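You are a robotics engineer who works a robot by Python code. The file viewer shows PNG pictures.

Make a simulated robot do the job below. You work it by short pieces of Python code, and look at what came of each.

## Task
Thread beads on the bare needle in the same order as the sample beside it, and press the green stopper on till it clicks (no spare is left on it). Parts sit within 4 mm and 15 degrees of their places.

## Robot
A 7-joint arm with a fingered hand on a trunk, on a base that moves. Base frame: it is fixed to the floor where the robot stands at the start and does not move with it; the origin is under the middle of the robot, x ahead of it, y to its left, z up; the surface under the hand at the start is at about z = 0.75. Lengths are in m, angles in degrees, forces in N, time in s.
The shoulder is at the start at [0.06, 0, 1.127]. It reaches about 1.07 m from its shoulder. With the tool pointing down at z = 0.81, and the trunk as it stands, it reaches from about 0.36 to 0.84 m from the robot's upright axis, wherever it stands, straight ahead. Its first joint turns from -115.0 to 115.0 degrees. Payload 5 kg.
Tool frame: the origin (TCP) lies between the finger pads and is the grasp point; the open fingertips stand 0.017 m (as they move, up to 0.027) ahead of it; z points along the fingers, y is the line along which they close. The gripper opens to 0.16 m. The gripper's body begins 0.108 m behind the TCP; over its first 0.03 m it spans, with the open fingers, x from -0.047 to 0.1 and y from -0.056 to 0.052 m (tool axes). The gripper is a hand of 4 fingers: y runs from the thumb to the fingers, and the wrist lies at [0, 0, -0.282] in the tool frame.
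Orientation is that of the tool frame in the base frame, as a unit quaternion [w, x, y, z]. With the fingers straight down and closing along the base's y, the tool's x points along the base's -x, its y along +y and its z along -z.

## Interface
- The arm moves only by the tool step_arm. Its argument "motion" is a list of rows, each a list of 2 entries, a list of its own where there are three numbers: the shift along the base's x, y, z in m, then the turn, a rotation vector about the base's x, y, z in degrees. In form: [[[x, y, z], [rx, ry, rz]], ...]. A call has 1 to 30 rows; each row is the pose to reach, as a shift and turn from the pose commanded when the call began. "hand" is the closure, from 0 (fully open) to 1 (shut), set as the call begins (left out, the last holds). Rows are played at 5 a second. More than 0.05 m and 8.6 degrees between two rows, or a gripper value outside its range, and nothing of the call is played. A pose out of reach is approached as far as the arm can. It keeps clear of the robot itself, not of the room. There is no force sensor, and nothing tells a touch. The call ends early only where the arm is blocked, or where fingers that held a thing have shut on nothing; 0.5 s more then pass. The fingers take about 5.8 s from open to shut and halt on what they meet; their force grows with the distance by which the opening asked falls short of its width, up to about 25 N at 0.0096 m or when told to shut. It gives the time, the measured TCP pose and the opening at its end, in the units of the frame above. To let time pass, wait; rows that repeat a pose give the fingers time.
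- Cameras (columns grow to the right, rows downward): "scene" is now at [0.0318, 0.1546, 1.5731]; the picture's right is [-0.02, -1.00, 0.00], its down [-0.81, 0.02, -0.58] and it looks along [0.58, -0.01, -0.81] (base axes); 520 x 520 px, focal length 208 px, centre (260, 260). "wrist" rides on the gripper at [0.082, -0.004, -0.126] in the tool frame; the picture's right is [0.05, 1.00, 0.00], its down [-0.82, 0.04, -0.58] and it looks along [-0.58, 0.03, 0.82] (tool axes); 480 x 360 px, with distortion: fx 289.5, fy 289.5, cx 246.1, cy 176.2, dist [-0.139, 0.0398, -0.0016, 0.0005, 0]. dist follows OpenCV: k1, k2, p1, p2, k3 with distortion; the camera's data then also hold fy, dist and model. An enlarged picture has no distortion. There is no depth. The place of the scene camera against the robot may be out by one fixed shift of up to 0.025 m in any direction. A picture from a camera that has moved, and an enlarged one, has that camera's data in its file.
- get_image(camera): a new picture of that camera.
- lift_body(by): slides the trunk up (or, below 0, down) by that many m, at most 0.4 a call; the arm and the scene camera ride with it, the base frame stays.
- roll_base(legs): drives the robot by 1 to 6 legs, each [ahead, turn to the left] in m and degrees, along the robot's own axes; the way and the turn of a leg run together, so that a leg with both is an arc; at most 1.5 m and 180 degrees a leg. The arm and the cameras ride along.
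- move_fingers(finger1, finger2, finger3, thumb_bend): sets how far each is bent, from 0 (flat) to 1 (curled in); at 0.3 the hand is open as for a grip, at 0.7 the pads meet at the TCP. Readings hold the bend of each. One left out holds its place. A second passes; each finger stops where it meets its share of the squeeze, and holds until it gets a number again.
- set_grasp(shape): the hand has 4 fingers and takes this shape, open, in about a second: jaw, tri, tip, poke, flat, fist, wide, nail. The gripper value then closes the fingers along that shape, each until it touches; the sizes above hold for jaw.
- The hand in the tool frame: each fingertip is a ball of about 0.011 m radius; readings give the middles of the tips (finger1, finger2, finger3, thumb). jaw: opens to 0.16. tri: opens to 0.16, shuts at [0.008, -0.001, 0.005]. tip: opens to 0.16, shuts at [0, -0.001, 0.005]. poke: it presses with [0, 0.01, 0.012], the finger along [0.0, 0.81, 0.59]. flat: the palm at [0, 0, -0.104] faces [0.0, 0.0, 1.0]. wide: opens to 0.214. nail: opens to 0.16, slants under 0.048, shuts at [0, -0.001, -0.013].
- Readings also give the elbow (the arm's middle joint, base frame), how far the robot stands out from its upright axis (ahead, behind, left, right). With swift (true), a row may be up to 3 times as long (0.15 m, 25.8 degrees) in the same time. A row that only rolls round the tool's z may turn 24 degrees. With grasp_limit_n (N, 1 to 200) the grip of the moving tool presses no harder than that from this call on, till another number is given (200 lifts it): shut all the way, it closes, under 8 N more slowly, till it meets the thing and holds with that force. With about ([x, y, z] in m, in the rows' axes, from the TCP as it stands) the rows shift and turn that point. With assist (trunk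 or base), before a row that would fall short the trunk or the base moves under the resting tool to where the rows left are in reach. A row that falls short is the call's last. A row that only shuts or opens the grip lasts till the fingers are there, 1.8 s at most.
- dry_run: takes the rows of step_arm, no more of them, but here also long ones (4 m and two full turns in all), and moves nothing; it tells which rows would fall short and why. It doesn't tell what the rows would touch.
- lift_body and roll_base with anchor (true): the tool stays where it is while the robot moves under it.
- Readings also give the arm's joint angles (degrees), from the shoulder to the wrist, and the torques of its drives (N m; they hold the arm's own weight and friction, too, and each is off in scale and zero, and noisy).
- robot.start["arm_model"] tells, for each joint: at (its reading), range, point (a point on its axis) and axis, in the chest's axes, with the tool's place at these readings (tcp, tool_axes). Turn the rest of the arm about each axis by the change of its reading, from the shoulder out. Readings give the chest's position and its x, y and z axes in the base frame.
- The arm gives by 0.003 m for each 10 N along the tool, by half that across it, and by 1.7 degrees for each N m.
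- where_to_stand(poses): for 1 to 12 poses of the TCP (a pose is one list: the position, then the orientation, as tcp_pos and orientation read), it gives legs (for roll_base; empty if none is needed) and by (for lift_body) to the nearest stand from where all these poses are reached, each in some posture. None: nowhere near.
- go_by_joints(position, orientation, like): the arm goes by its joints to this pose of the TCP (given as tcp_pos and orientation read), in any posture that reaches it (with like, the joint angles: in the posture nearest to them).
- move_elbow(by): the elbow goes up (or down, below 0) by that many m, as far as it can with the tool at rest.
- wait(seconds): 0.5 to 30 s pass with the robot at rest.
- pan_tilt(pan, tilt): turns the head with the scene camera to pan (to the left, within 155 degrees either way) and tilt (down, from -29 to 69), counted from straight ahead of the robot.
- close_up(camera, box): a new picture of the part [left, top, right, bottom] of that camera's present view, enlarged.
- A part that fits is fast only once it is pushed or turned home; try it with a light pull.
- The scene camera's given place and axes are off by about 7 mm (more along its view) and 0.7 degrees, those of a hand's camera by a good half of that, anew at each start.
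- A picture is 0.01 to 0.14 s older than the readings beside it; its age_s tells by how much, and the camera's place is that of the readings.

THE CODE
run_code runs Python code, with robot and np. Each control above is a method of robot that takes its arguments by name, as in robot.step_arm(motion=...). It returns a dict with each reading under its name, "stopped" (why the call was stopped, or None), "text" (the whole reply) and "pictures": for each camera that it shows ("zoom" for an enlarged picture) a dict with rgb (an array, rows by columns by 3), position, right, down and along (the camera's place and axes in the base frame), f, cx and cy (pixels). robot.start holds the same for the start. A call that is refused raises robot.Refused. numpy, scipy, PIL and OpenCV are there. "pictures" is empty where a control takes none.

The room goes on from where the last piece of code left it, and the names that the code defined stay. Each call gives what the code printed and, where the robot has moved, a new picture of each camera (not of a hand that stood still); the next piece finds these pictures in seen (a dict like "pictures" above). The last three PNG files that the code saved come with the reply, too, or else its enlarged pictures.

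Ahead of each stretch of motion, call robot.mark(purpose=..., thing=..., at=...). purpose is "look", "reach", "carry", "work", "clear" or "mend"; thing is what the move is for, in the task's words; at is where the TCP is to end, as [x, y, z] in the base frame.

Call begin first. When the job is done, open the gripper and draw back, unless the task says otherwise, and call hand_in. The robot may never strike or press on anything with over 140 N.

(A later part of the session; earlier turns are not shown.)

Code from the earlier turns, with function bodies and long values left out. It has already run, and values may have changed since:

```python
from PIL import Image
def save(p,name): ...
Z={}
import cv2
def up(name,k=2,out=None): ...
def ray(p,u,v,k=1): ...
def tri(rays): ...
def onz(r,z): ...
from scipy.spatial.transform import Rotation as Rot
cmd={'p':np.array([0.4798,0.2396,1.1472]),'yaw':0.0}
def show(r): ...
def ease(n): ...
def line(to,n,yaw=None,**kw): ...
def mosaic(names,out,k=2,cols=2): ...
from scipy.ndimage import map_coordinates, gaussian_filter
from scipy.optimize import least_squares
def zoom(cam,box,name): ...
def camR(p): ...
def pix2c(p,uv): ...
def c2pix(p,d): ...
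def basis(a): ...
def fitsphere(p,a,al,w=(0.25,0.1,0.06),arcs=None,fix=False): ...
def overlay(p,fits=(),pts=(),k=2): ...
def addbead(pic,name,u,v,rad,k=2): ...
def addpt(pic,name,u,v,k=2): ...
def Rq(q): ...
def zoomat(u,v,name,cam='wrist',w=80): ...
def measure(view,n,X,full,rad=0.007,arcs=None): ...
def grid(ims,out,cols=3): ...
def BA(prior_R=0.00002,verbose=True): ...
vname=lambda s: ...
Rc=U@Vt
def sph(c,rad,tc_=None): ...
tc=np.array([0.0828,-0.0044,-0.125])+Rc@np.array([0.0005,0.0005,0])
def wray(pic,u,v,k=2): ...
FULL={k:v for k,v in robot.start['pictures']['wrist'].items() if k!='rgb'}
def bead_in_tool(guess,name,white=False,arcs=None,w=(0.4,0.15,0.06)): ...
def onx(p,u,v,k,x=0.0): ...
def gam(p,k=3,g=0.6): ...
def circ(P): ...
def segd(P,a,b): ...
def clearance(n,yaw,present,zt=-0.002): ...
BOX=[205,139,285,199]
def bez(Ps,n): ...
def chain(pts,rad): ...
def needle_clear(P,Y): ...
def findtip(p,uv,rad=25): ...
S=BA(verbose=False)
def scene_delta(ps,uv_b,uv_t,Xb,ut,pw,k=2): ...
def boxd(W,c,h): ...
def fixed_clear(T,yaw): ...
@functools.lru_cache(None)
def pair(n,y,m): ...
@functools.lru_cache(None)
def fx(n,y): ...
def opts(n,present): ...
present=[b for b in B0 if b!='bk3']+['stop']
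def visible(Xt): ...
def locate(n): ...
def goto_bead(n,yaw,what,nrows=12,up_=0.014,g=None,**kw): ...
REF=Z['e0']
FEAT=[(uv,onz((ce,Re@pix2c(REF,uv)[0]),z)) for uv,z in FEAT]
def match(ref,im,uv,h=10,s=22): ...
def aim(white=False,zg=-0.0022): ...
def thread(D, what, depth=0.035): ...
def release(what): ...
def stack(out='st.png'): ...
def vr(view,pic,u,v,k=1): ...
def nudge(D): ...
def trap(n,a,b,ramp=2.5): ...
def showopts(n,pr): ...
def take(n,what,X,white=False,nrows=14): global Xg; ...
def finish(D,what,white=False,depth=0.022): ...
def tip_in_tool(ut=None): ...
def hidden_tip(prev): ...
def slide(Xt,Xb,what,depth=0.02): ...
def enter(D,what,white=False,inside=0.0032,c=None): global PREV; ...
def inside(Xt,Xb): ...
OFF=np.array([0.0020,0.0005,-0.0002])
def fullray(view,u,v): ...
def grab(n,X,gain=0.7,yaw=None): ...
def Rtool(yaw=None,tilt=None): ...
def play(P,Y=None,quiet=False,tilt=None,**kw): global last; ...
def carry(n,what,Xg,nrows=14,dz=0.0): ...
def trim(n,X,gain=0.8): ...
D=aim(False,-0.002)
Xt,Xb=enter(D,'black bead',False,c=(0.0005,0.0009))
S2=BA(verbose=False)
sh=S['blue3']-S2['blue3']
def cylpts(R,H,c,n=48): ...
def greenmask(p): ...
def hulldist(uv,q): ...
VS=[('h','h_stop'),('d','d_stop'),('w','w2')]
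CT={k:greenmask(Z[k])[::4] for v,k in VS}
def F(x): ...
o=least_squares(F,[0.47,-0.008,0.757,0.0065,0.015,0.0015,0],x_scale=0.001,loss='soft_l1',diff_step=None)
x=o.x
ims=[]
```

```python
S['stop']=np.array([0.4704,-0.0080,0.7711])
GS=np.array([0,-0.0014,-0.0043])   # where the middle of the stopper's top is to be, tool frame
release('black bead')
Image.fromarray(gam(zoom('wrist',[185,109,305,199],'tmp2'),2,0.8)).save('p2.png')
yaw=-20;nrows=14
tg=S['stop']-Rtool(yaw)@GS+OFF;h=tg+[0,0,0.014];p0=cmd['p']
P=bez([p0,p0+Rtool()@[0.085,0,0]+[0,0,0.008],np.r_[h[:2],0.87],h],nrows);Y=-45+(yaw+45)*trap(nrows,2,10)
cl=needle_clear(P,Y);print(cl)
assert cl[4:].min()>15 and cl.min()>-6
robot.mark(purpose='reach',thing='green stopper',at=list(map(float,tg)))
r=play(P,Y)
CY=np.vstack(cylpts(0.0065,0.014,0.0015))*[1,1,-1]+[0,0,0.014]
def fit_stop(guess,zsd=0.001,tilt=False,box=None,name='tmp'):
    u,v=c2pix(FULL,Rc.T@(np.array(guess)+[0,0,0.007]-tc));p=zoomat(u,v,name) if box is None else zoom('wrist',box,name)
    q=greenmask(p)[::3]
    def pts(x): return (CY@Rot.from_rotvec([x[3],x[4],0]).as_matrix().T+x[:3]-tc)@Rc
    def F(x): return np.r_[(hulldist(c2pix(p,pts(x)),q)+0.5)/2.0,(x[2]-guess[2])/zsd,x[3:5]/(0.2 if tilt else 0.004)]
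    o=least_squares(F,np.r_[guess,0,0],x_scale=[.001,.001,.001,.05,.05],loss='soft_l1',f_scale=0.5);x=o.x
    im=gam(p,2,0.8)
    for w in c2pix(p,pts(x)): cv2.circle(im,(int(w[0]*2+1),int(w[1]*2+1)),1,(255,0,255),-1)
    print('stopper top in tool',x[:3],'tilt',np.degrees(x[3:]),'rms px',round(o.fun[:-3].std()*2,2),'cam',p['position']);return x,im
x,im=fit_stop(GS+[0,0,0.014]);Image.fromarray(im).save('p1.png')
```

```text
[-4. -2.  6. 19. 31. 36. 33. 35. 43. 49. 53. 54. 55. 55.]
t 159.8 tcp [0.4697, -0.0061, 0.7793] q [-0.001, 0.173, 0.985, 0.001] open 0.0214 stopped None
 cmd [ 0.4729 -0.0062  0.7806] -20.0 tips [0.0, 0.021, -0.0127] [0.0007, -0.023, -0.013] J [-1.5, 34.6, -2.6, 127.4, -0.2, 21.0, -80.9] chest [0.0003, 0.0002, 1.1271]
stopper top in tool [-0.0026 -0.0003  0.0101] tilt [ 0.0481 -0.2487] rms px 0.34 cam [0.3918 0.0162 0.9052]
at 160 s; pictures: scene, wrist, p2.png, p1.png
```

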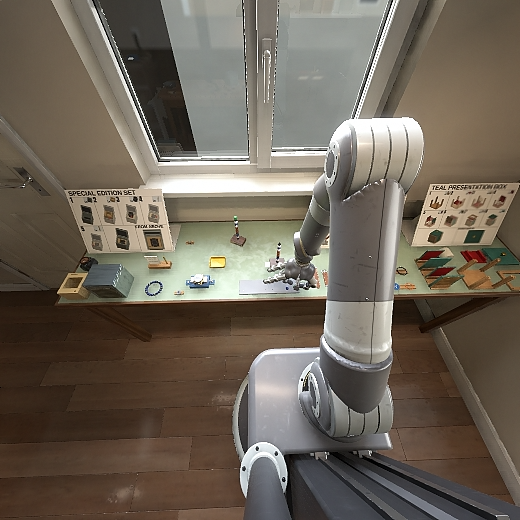

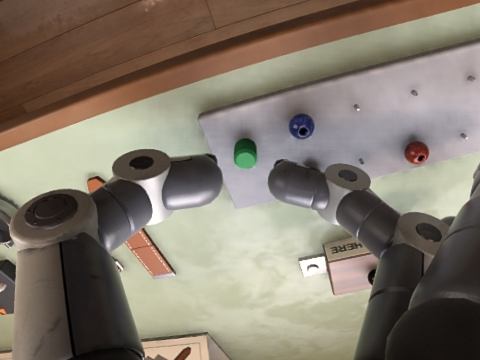

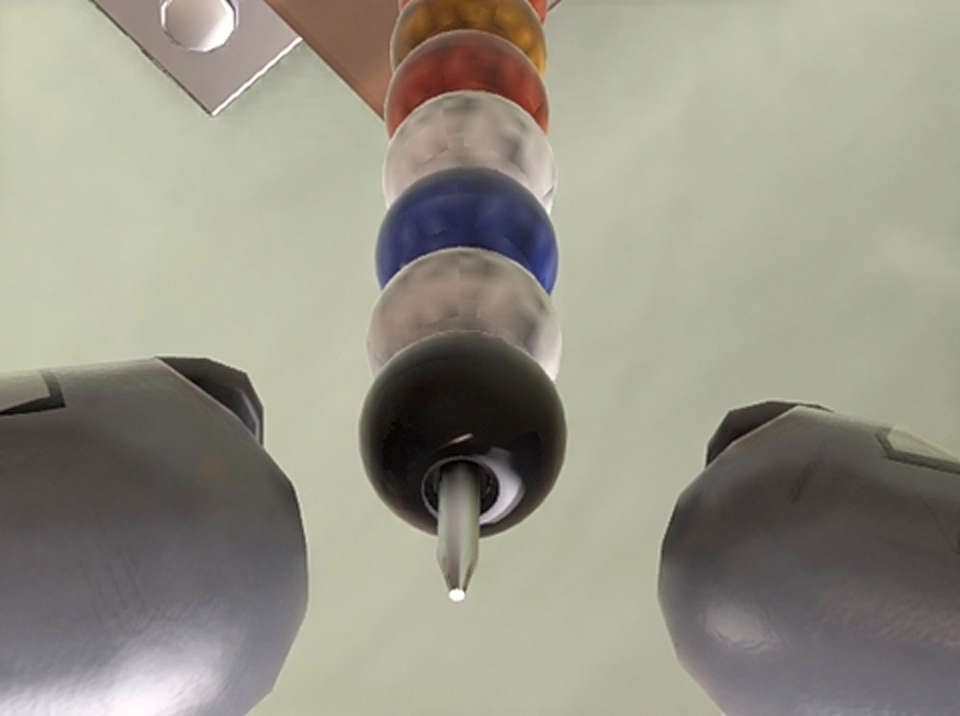

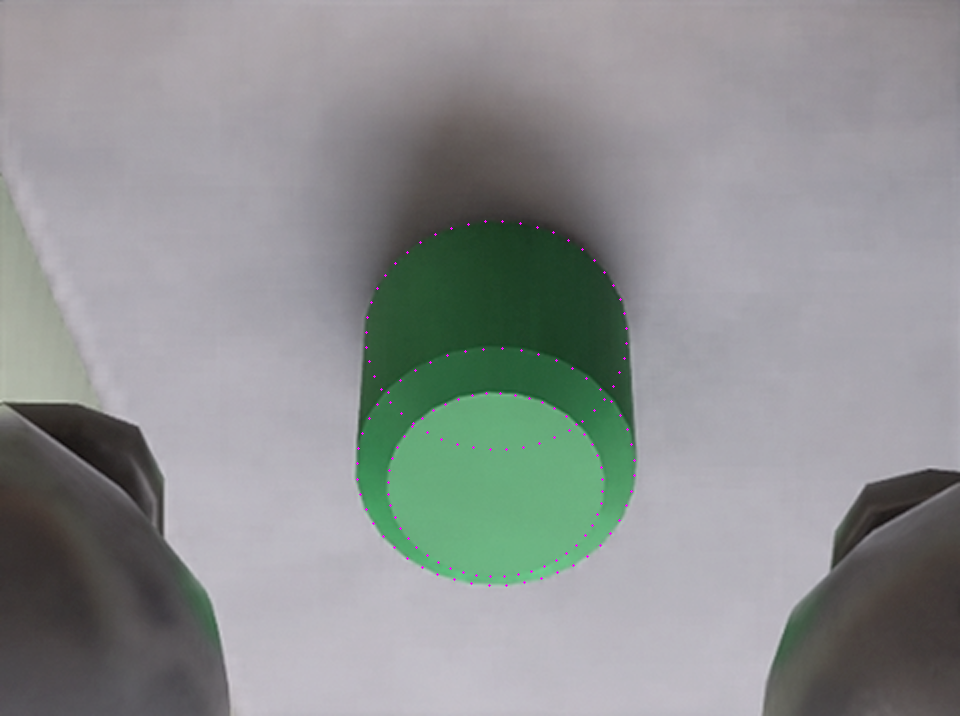

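```python
r=line(cmd['p']+Rtool()@((x[:3]-GS)*[0.8,0.8,1]),3)
x,im=fit_stop(GS)
grid([im,gam(zoom('wrist',BOX,'g0'),2,0.7)],'o.png')
print(r['fingertips'])
```

```text
t 160.6 tcp [0.474, -0.0048, 0.7668] q [-0.001, 0.173, 0.985, 0.001] open 0.0214 stopped None
 cmd [ 0.4751 -0.0061  0.7662] -20.0 tips [0.0, 0.021, -0.0127] [0.0007, -0.023, -0.013] J [-1.2, 36.9, -2.3, 126.3, 0.2, 19.5, -80.5] chest [0.0004, 0.0003, 1.1271]
stopper top in tool [ 0.001  -0.0019 -0.0036] tilt [0.0895 0.0226] rms px 0.65 cam [0.3962 0.0174 0.8907]
[[0.0306, 0.1246, -0.015], [0.0, 0.021, -0.0127], [-0.0299, 0.1249, -0.0147], [0.0007, -0.023, -0.013]]
at 161 s; pictures: scene, wrist, o.png
```

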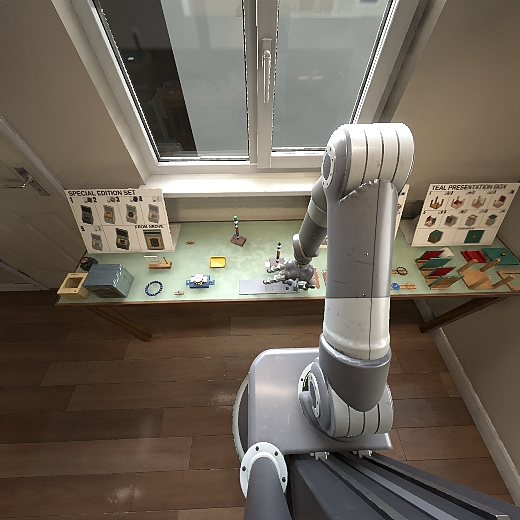

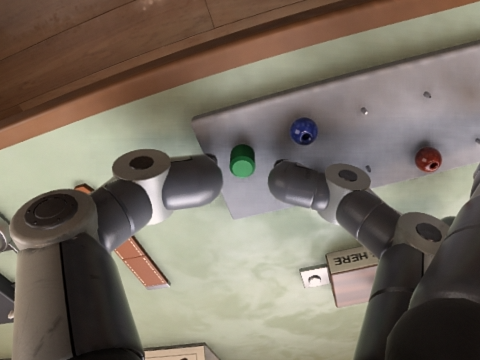

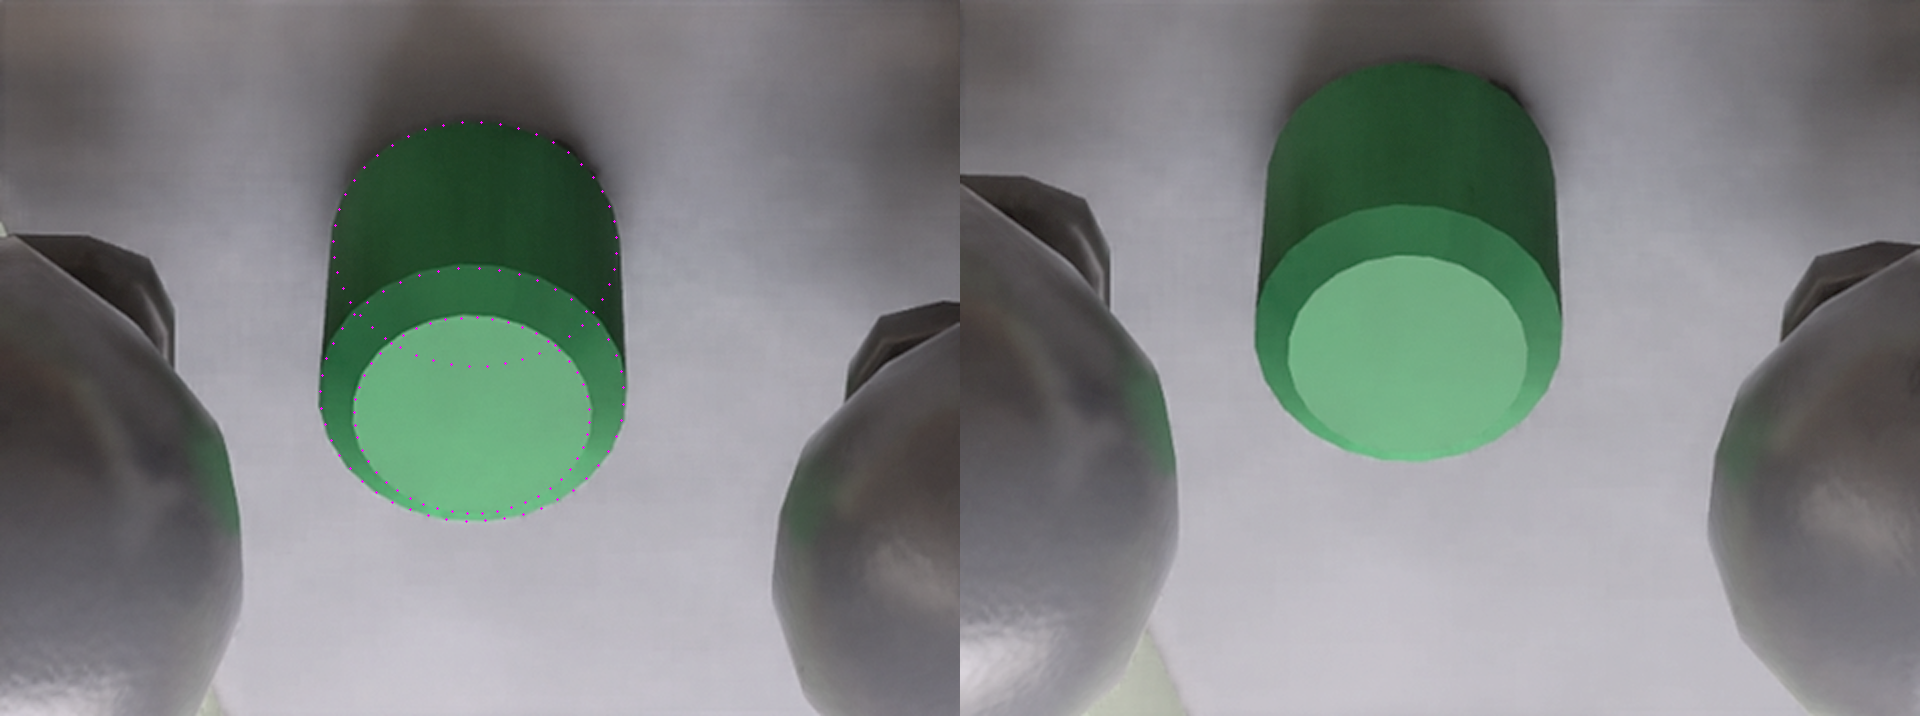

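```python
pg=cmd['p']+Rtool()@((x[:3]-GS)*[0.7,0.5,0.9])
r=play([pg,pg],hand=1.0,grasp_limit_n=5)
print(r['fingertips'],r['joint torques'])
p=zoom('wrist',BOX,'g1')
grid([gam(Z['g0'],2,0.7),gam(p,2,0.7)],'o.png')
```

```text
t 162.3 tcp [0.4748, -0.0064, 0.765] q [0.0, 0.173, 0.985, 0.001] open 0.0055 stopped None
 cmd [ 0.4744 -0.0061  0.7656] -20.0 tips [-0.0003, 0.0127, -0.0119] [0.0003, -0.0169, -0.0142] J [-1.1, 37.0, -2.3, 126.3, 0.2, 19.4, -80.6] chest [0.0002, 0.0003, 1.1271]
[[0.0305, 0.1066, -0.0019], [-0.0003, 0.0127, -0.0119], [-0.0303, 0.1094, -0.0017], [0.0003, -0.0169, -0.0142]] [1.83, -20.9, -0.15, -4.44, 0.16, 0.13, 0.29]
at 162 s; pictures: scene, wrist, o.png
```

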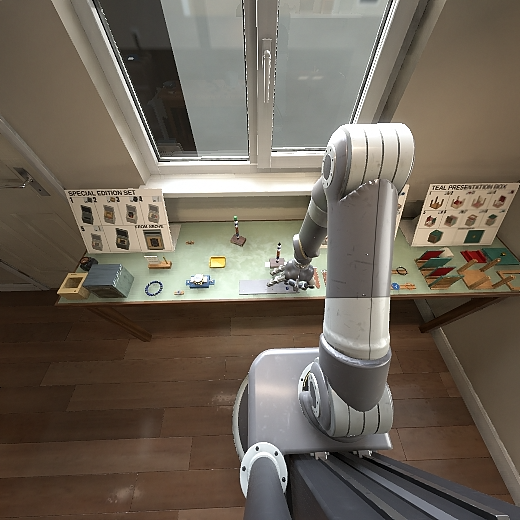

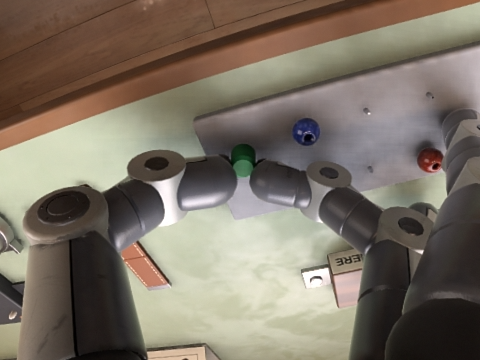

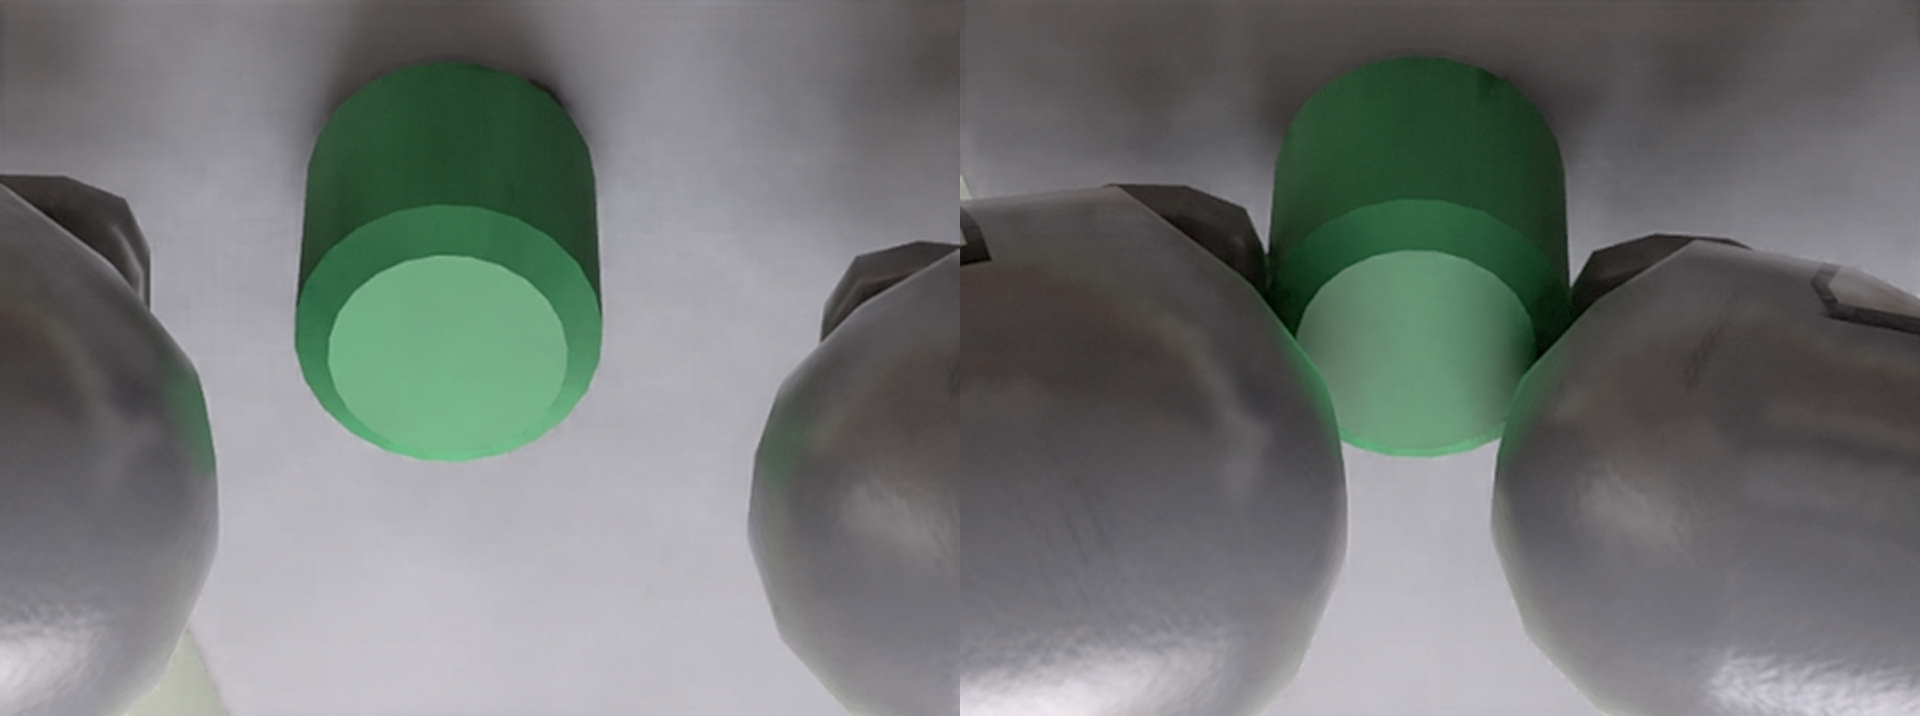

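```python
from scipy.ndimage import map_coordinates
print(np.unique(np.round(CY[:,2],5)),np.unique(np.round(np.linalg.norm(CY[:,:2],axis=1),5)))
def stop_model():
    M=[]
    for rr,zz,angs in [(0.0065,0.014,np.linspace(-75,75,21)),(0.0065,0.0016,np.linspace(-45,45,13)),(0.00505,0.0,np.linspace(-65,65,17)),(0.0065,0.0016,np.linspace(162,198,7))]:
        for a in np.radians(angs): M.append([rr*np.cos(a),rr*np.sin(a),zz,-np.sin(a),np.cos(a),0])
    for s in (-1,1):
        for zz in np.linspace(0.008,0.013,5): M.append([0.0003,s*0.0065,zz,0,0,1])
    return np.array(M)
SM=stop_model()
def held_stop(x0,p=None,zsd=0.0007,srch=(14,7,4),tsd=0.1):
    if p is None: p=zoom('wrist',BOX,'hs')
    img=gaussian_filter(p['rgb'].astype(float)**0.7,(1.2,1.2,0));x=np.array(x0,float).copy();z0=x[2]
    def pr(x,M): return c2pix(p,(M@Rot.from_rotvec([x[3],x[4],0]).as_matrix().T+x[:3]-tc)@Rc)
    for s in srch:
        u=pr(x,SM[:,:3]);t=pr(x,SM[:,:3]+1e-4*SM[:,3:])-u;t/=np.linalg.norm(t,axis=1)[:,None];n=np.c_[-t[:,1],t[:,0]]
        ds=np.arange(-s,s+.01,0.25);q=[]
        for ui,ni in zip(u,n):
            w=ui+ds[:,None]*ni;v=np.stack([map_coordinates(img[:,:,c],[w[:,1],w[:,0]],order=1) for c in range(3)],1)
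            e=np.linalg.norm(np.gradient(gaussian_filter(v,(3,0)),axis=0),axis=1);q.append(w[e.argmax()])
        q=np.array(q)
        F=lambda x: np.r_[((pr(x,SM[:,:3])-q)*n).sum(1)/1.0,(x[2]-z0)/zsd,x[3:]/tsd]
        o=least_squares(F,x,x_scale=[.001,.001,.001,.05,.05],loss='soft_l1',f_scale=0.7);x=o.x
    im=gam(p,2,0.7)
    for w in pr(x,SM[:,:3]): cv2.circle(im,(int(w[0]*2+1),int(w[1]*2+1)),2,(255,0,255),-1)
    bot=x[:3]+Rot.from_rotvec([x[3],x[4],0]).apply([0,0,0.014])
    print('top',x[:3],'bottom',bot,'tilt',np.degrees(x[3:]),'med px',round(np.median(abs(o.fun[:-3])),2));return x,bot,im
xa,ba,ia=held_stop(x,Z['g0'],zsd=0.003)
xb,bb,ib=held_stop(xa+[0.0002,0.0004,0,0,0],Z['g1'],zsd=0.003)
grid([ia,ib],'o.png');print(present)
```

```text
[0.     0.0015 0.014 ] [0.005  0.0065]
top [ 0.0018 -0.0019 -0.0048] bottom [ 0.0017 -0.0019  0.0092] tilt [ 0.0372 -0.302 ] med px 0.28
top [ 0.0024 -0.0016 -0.0053] bottom [ 0.0023 -0.0016  0.0087] tilt [-0.1539 -0.4242] med px 0.25
['blue3', 'amb2', 'red3', 'stop']
at 162 s; pictures: o.png
```

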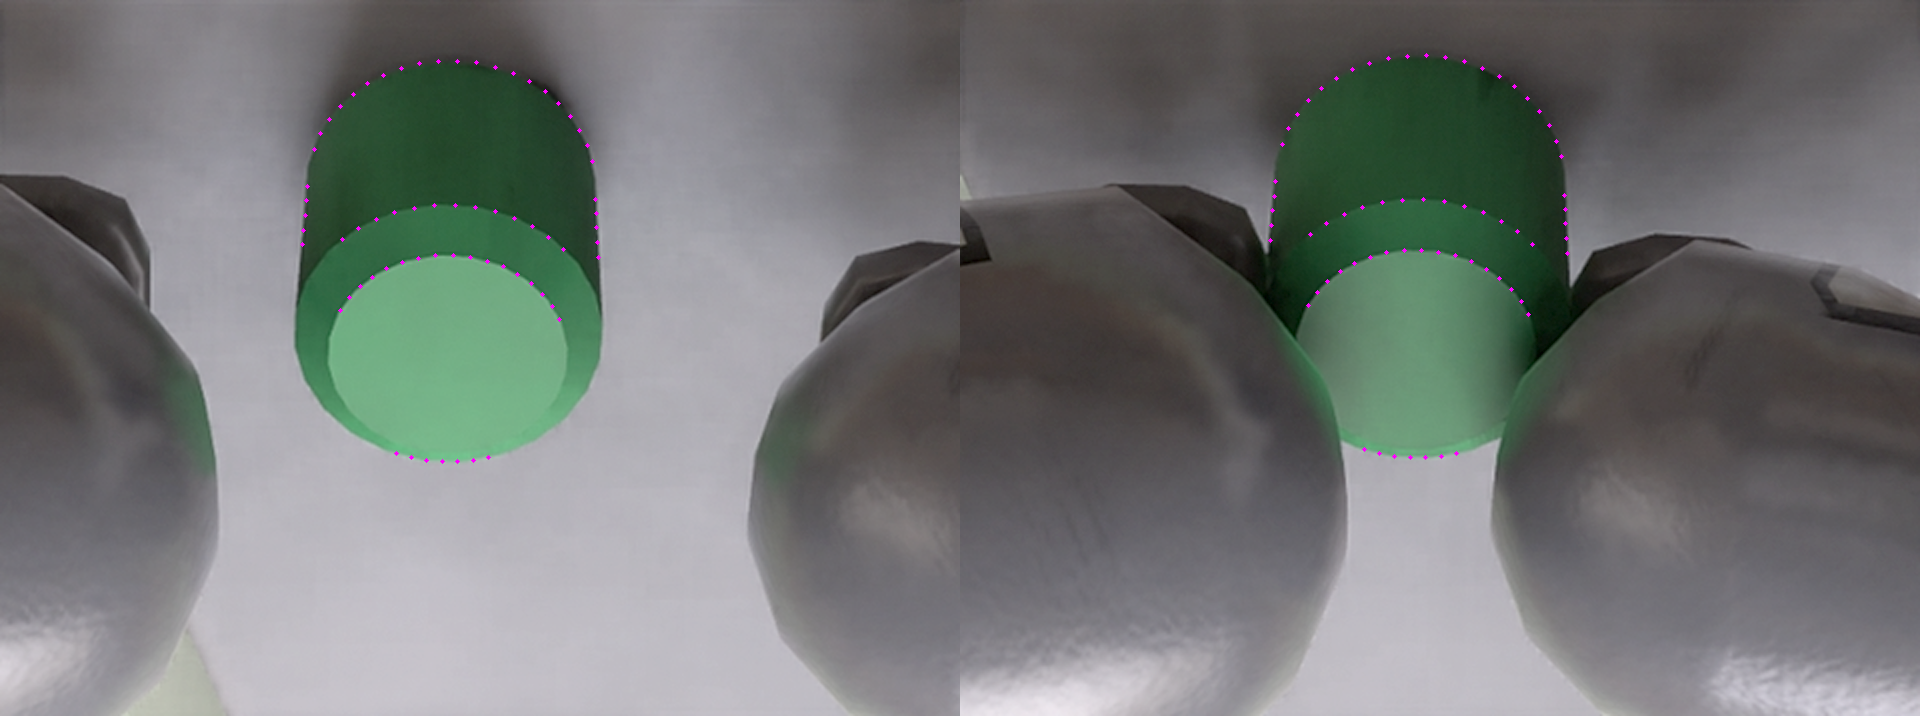

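View /workdir/runs/start0/o.png

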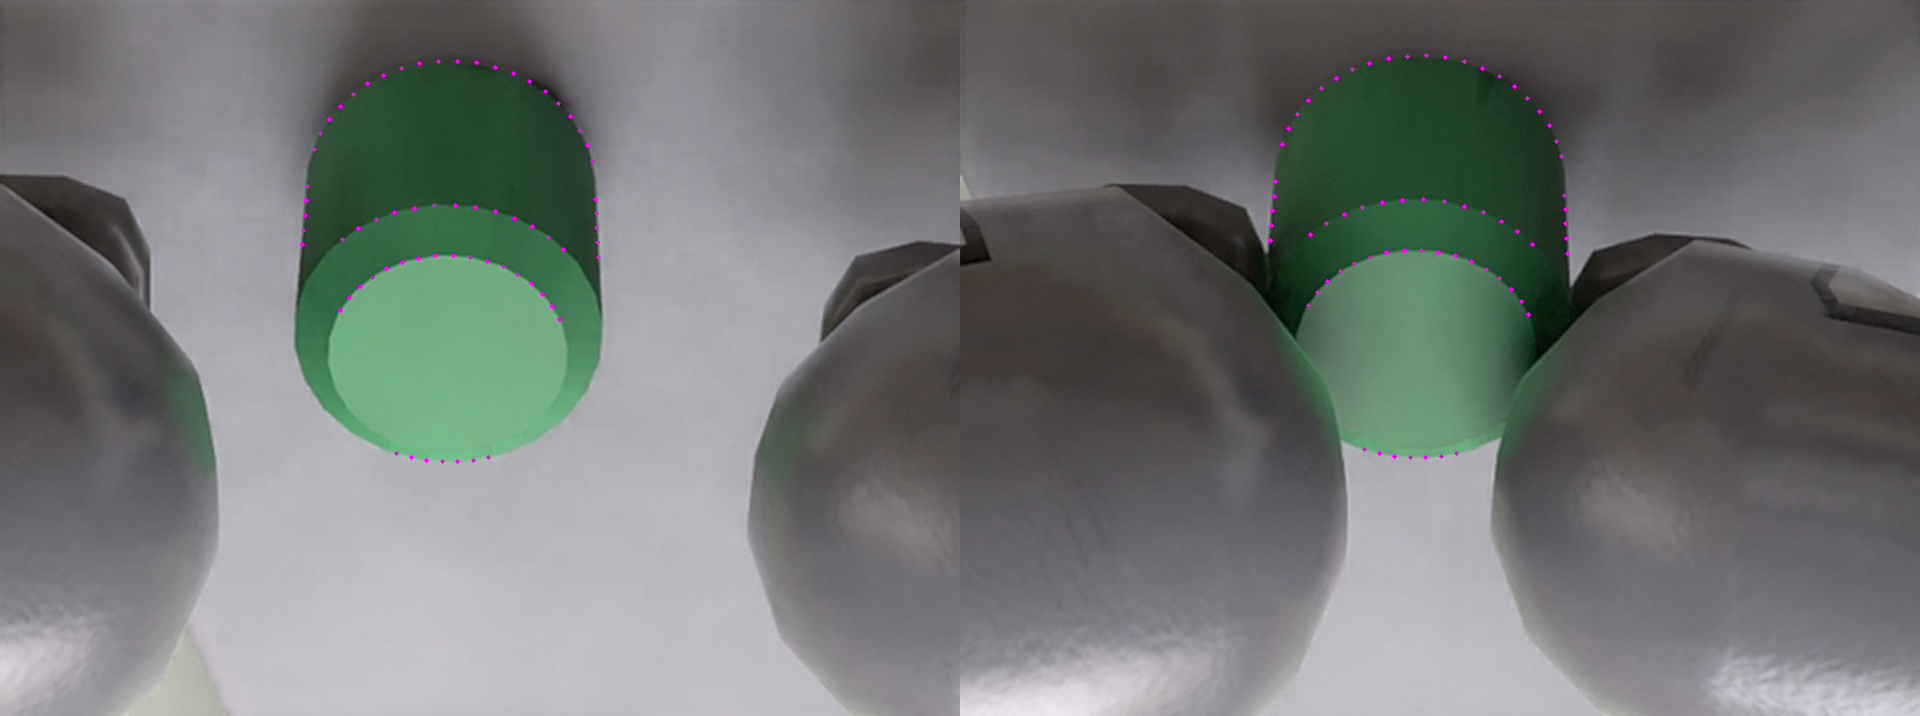

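```python
Xg=xb[:3].copy()
r=carry('stop','green stopper',Xg-[0.0004,0,0],nrows=16,dz=0.008)
print(r['fingertips'],r['joint torques'])
xc,bc,ic=held_stop(xb,zsd=0.0005)
pw=zoom('wrist',[205,131,285,191],'tw');ps=zoom('scene',[266,227,294,255],'s6')
grid([ic,gam(pw,2,0.7),gam(zoom('wrist',[165,40,325,160],'te'),2,0.7),gam(ps,2,0.7)[200:920,40:1000]],'o.png',cols=2)
```

```text
needle clearance [53. 53. 53. 51. 46. 39. 31. 20. 14. 16. 33. 45. 38. 32. 27. 24.] 2.380952380952383
t 166.0 tcp [0.6045, 0.0596, 0.9427] q [0.001, 0.382, 0.924, 0.001] open 0.0043 stopped None
 cmd [0.6052 0.0605 0.9425] -45.0 tips [-0.0003, 0.0127, -0.0119] [0.0003, -0.0169, -0.0142] J [-14.7, 29.1, -10.5, 101.3, -9.1, 58.6, -59.4] chest [0.0003, 0.0003, 1.1271]
[[0.0295, 0.1096, -0.004], [-0.0003, 0.0127, -0.0119], [-0.0302, 0.1102, -0.0034], [0.0003, -0.0169, -0.0142]] [1.78, -24.07, -0.89, -9.92, 0.25, -0.07, 0.3]
top [ 0.0025 -0.002  -0.0042] bottom [ 0.0025 -0.0013  0.0097] tilt [-3.0163  0.0073] med px 0.26
at 166 s; pictures: scene, wrist, o.png
```

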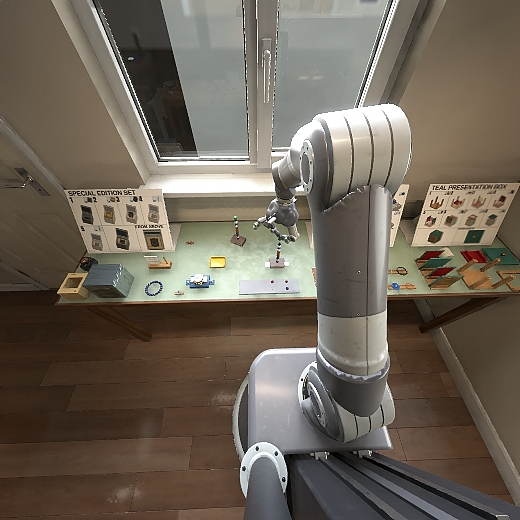

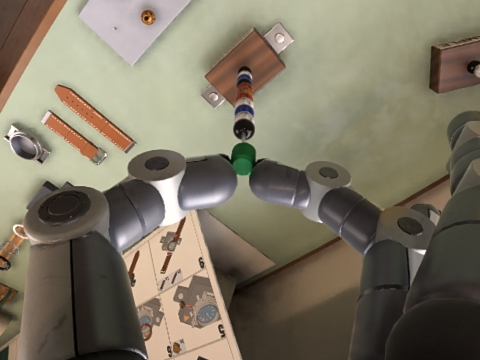

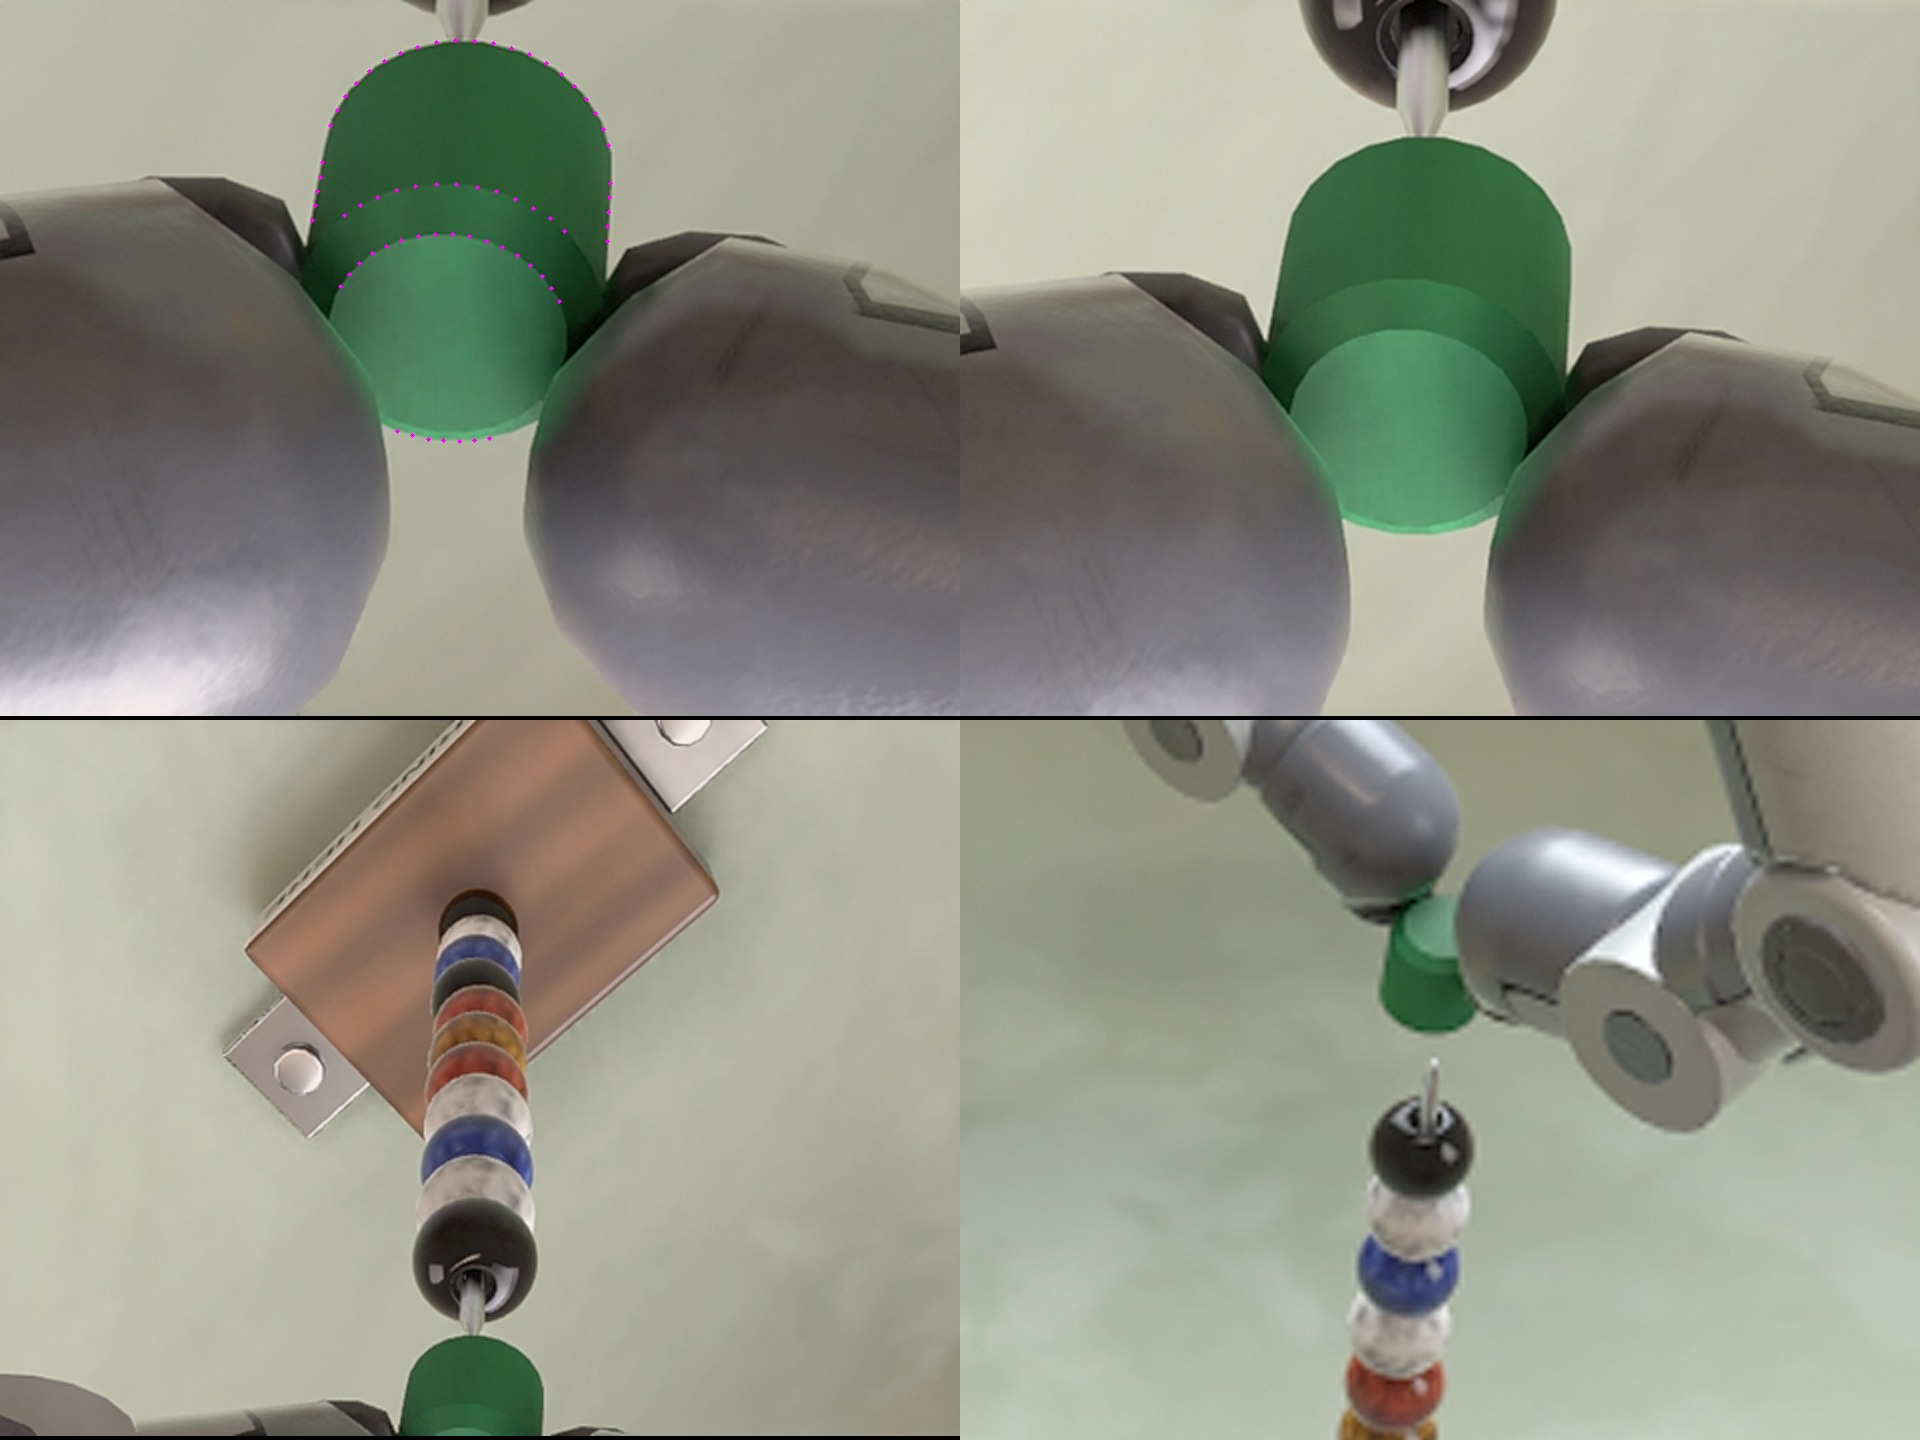

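```python
Xt,Rt,pw,ut=tip_in_tool(ut=np.array([230.5,69.0]))
Xh=hidden_tip(PREV)
ps=Z['s6'];us=findtip(ps,(257,270),rad=10);print(us)
print('Rt vs nominal',Rot.from_matrix(Rt@Rtool().T).as_rotvec(degrees=True))
def stop_scene(xs,Xt,Rt,ps,us,k=6):
    Pt=CY@Rot.from_rotvec([xs[3],xs[4],0]).as_matrix().T+xs[:3]
    W=(Pt-Xt)@Rt.T;Rs=camR(ps);C=pix2c(ps,us)[0]*0.877+W@Rs
    im=gam(ps,k,0.7)
    for w in np.vstack([c2pix(ps,C),us]): cv2.circle(im,(int((w[0]+.5)*k),int((w[1]+.5)*k)),2,(255,0,255),-1)
    return im[175*k:335*k,180*k:330*k]
grid([stop_scene(xc,Xt,Rt,ps,us),stop_scene(xc,Xh,Rt,ps,us)],'o.png')
print('delta',Rt@(Xt-bc),Rt@(Xh-bc))
```

```text
feat 6 rms 0.24 rot [0.0005 0.0024 0.002 ] tip in tool [ 0.0011 -0.0016  0.0239] [230.5  69. ]
hidden: feat 5 rms 0.49 un 231.5 tip in tool [ 0.0008 -0.0015  0.0238]
[256.7122 270.4306]
Rt vs nominal [-0.1335 -0.1271  0.2743]
delta [ 0.0007 -0.0012 -0.0141] [ 0.0011 -0.0014 -0.0141]
at 166 s; pictures: o.png
```

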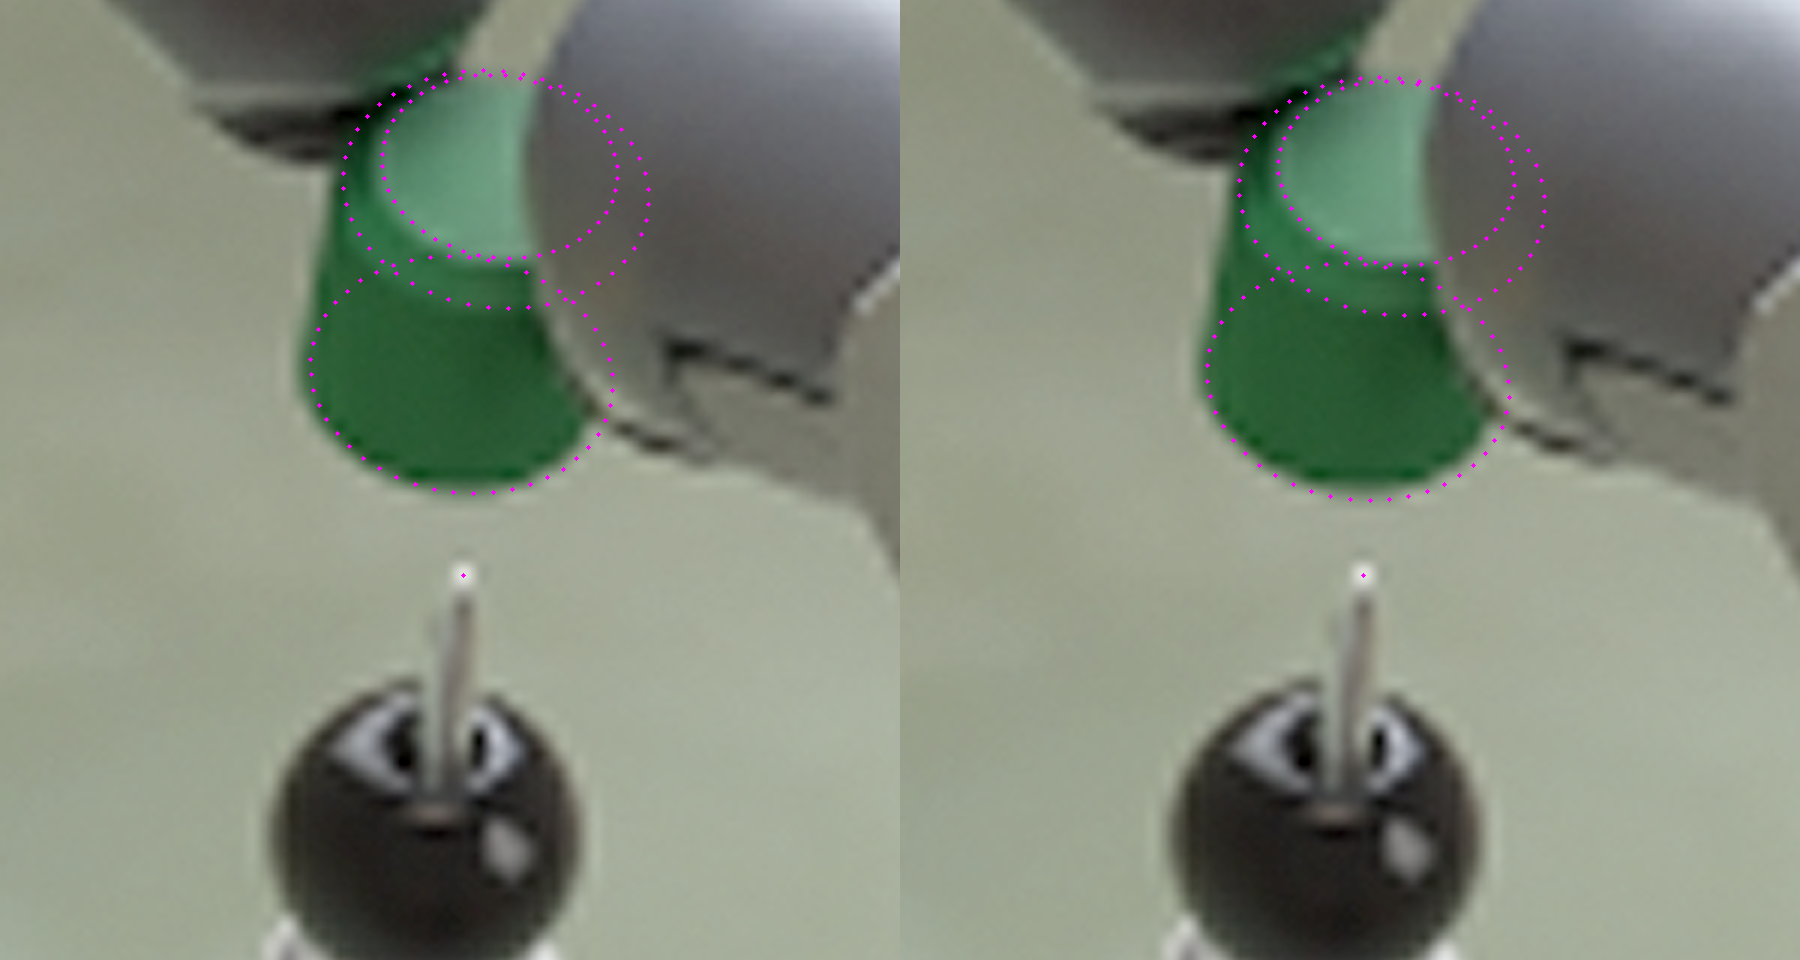

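```python
for t in (-3,3): print(t,Rtool(-45,t)@Rot.from_rotvec([xc[3],xc[4],0]).apply([0,0,1]))
SREF=ps;WREF=Z['te'];print(FEAT)
```

```text
-3 [ 0.0001  0.0003 -1.    ]
3 [ 0.074   0.0742 -0.9945]
[(array([112, 172]), array([0.5891, 0.0027, 0.752 ])), (array([155, 216]), array([0.6125, 0.0022, 0.752 ])), (array([342,  48]), array([0.6127, 0.0953, 0.752 ])), (array([150, 182]), array([0.601 , 0.0116, 0.755 ])), (array([123, 120]), array([0.5764, 0.0253, 0.769 ])), (array([365,  90]), array([0.6245, 0.0939, 0.769 ])), (array([218, 218]), array([0.6248, 0.0252, 0.769 ]))]
at 166 s; pictures: none, as the robot has not moved
```

```python
PREV=(camR(pw),Rt@Rc)
p0=cmd['p'];c=np.array([0.0008,-0.0013,0])+(Rtool(-45,0)-Rtool(-45,-3))@bc
robot.mark(purpose='carry',thing='green stopper',at=list(map(float,p0+c-[0,0,0.018])))
r=play([p0+c*0.7-[0,0,0.005],p0+c-[0,0,0.0105],p0+c-[0,0,0.0125]],tilt=-3.0)
print(r['fingertips'],r['joint torques'])
def tip_hid(prev,un=None):
    pe=zoom('wrist',[165,40,325,160],'te');ob=[]
    R0=camR(pe)@prev[0].T@prev[1];c0=cmd['p']-[0.002,0.0015,0]+Rtool()@tc
    for uv,Xw in FEAT:
        g=np.round(c2pix(pe,R0.T@(Xw-c0))).astype(int).ravel();sh=g-uv
        pad=lambda a:np.pad(a,((100,100),(100,100),(0,0)),mode='edge')
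        q,sc=match(pad(REF['rgb']),np.roll(pad(pe['rgb']),(-sh[1],-sh[0]),(0,1)),uv+100,s=14);q=q-100+sh
        if sc>0.85: ob.append((Xw,pix2c(pe,q)[0],pe['f']/0.25))
    def F(x):
        R=Rot.from_rotvec(x[3:]).as_matrix()@R0;res=[x[3:]/0.001];c=c0+x[:3]
        for Xw,a,w in ob: d=R.T@(Xw-c);res.append((d/np.linalg.norm(d)-a)*w)
        return np.concatenate(res)
    o=least_squares(F,np.zeros(6),x_scale=0.001,loss='soft_l1');x=o.x;R=Rot.from_rotvec(x[3:]).as_matrix()@R0
    Xt=tc+Rc@R.T@(S['tip']-c0-x[:3]);print('hid: feat',len(ob),'rms',round(o.fun.std(),2),x,'tip in tool',Xt);return Xt,R@Rc.T
def scene_tip():
    ps=zoom('scene',[266,227,294,255],'s6');q,sc=match(SREF['rgb'],ps['rgb'],np.array([246,365]),h=38,s=10);return ps,us+q-[246,365]
def look_stop(xp):
    Xt,Rt=tip_hid(PREV);xs,bs,i1=held_stop(xp,zsd=0.0005);ps,u=scene_tip();print('scene tip',u,'delta',Rt@(Xt-bs))
    i2=stop_scene(xs,Xt,Rt,ps,u);i3=gam(zoom('wrist',[205,115,285,175],'tw2'),2,0.7)
    for w in c2pix(Z['tw2'],(Xt+np.outer([0,.003,.006,.009,.012,.0163],Rt.T@[0,0,-1])-tc)@Rc): cv2.circle(i3,(int(w[0]*2+1),int(w[1]*2+1)),3,(0,255,255),-1)
    w=c2pix(Z['tw2'],Rc.T@(bs-tc));cv2.drawMarker(i3,(int(w[0]*2+1),int(w[1]*2+1)),(255,0,255),0,16,1)
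    grid([i1[:,160:800],i3[:,160:800],i2[150:870,130:770]],'o.png');return xs,bs,Xt,Rt
xd,bd,Xt,Rt=look_stop(xc)
```

```text
t 167.1 tcp [0.6067, 0.0594, 0.9303] q [-0.01, 0.382, 0.924, -0.024] open 0.0043 stopped None
 cmd [0.6064 0.0595 0.9299] -45.0 tips [-0.0003, 0.0127, -0.0119] [0.0003, -0.0169, -0.0142] J [-15.6, 32.0, -11.1, 98.7, -11.3, 61.1, -58.6] chest [0.0002, 0.0003, 1.1271]
[[0.0295, 0.1096, -0.004], [-0.0003, 0.0127, -0.0119], [-0.0302, 0.1102, -0.0034], [0.0003, -0.0169, -0.0142]] [2.05, -23.8, -1.41, -9.54, 0.29, 0.12, 0.31]
hid: feat 6 rms 0.8 [ 0.0006 -0.0002  0.0006 -0.0005 -0.0002  0.0006] tip in tool [ 0.0041 -0.0019  0.0119]
top [ 0.0024 -0.002  -0.0041] bottom [ 0.0024 -0.0012  0.0098] tilt [-3.0344  0.0518] med px 0.26
scene tip [256.4554 270.2542] delta [-0.0017  0.0006 -0.0021]
at 167 s; pictures: scene, wrist, o.png
```

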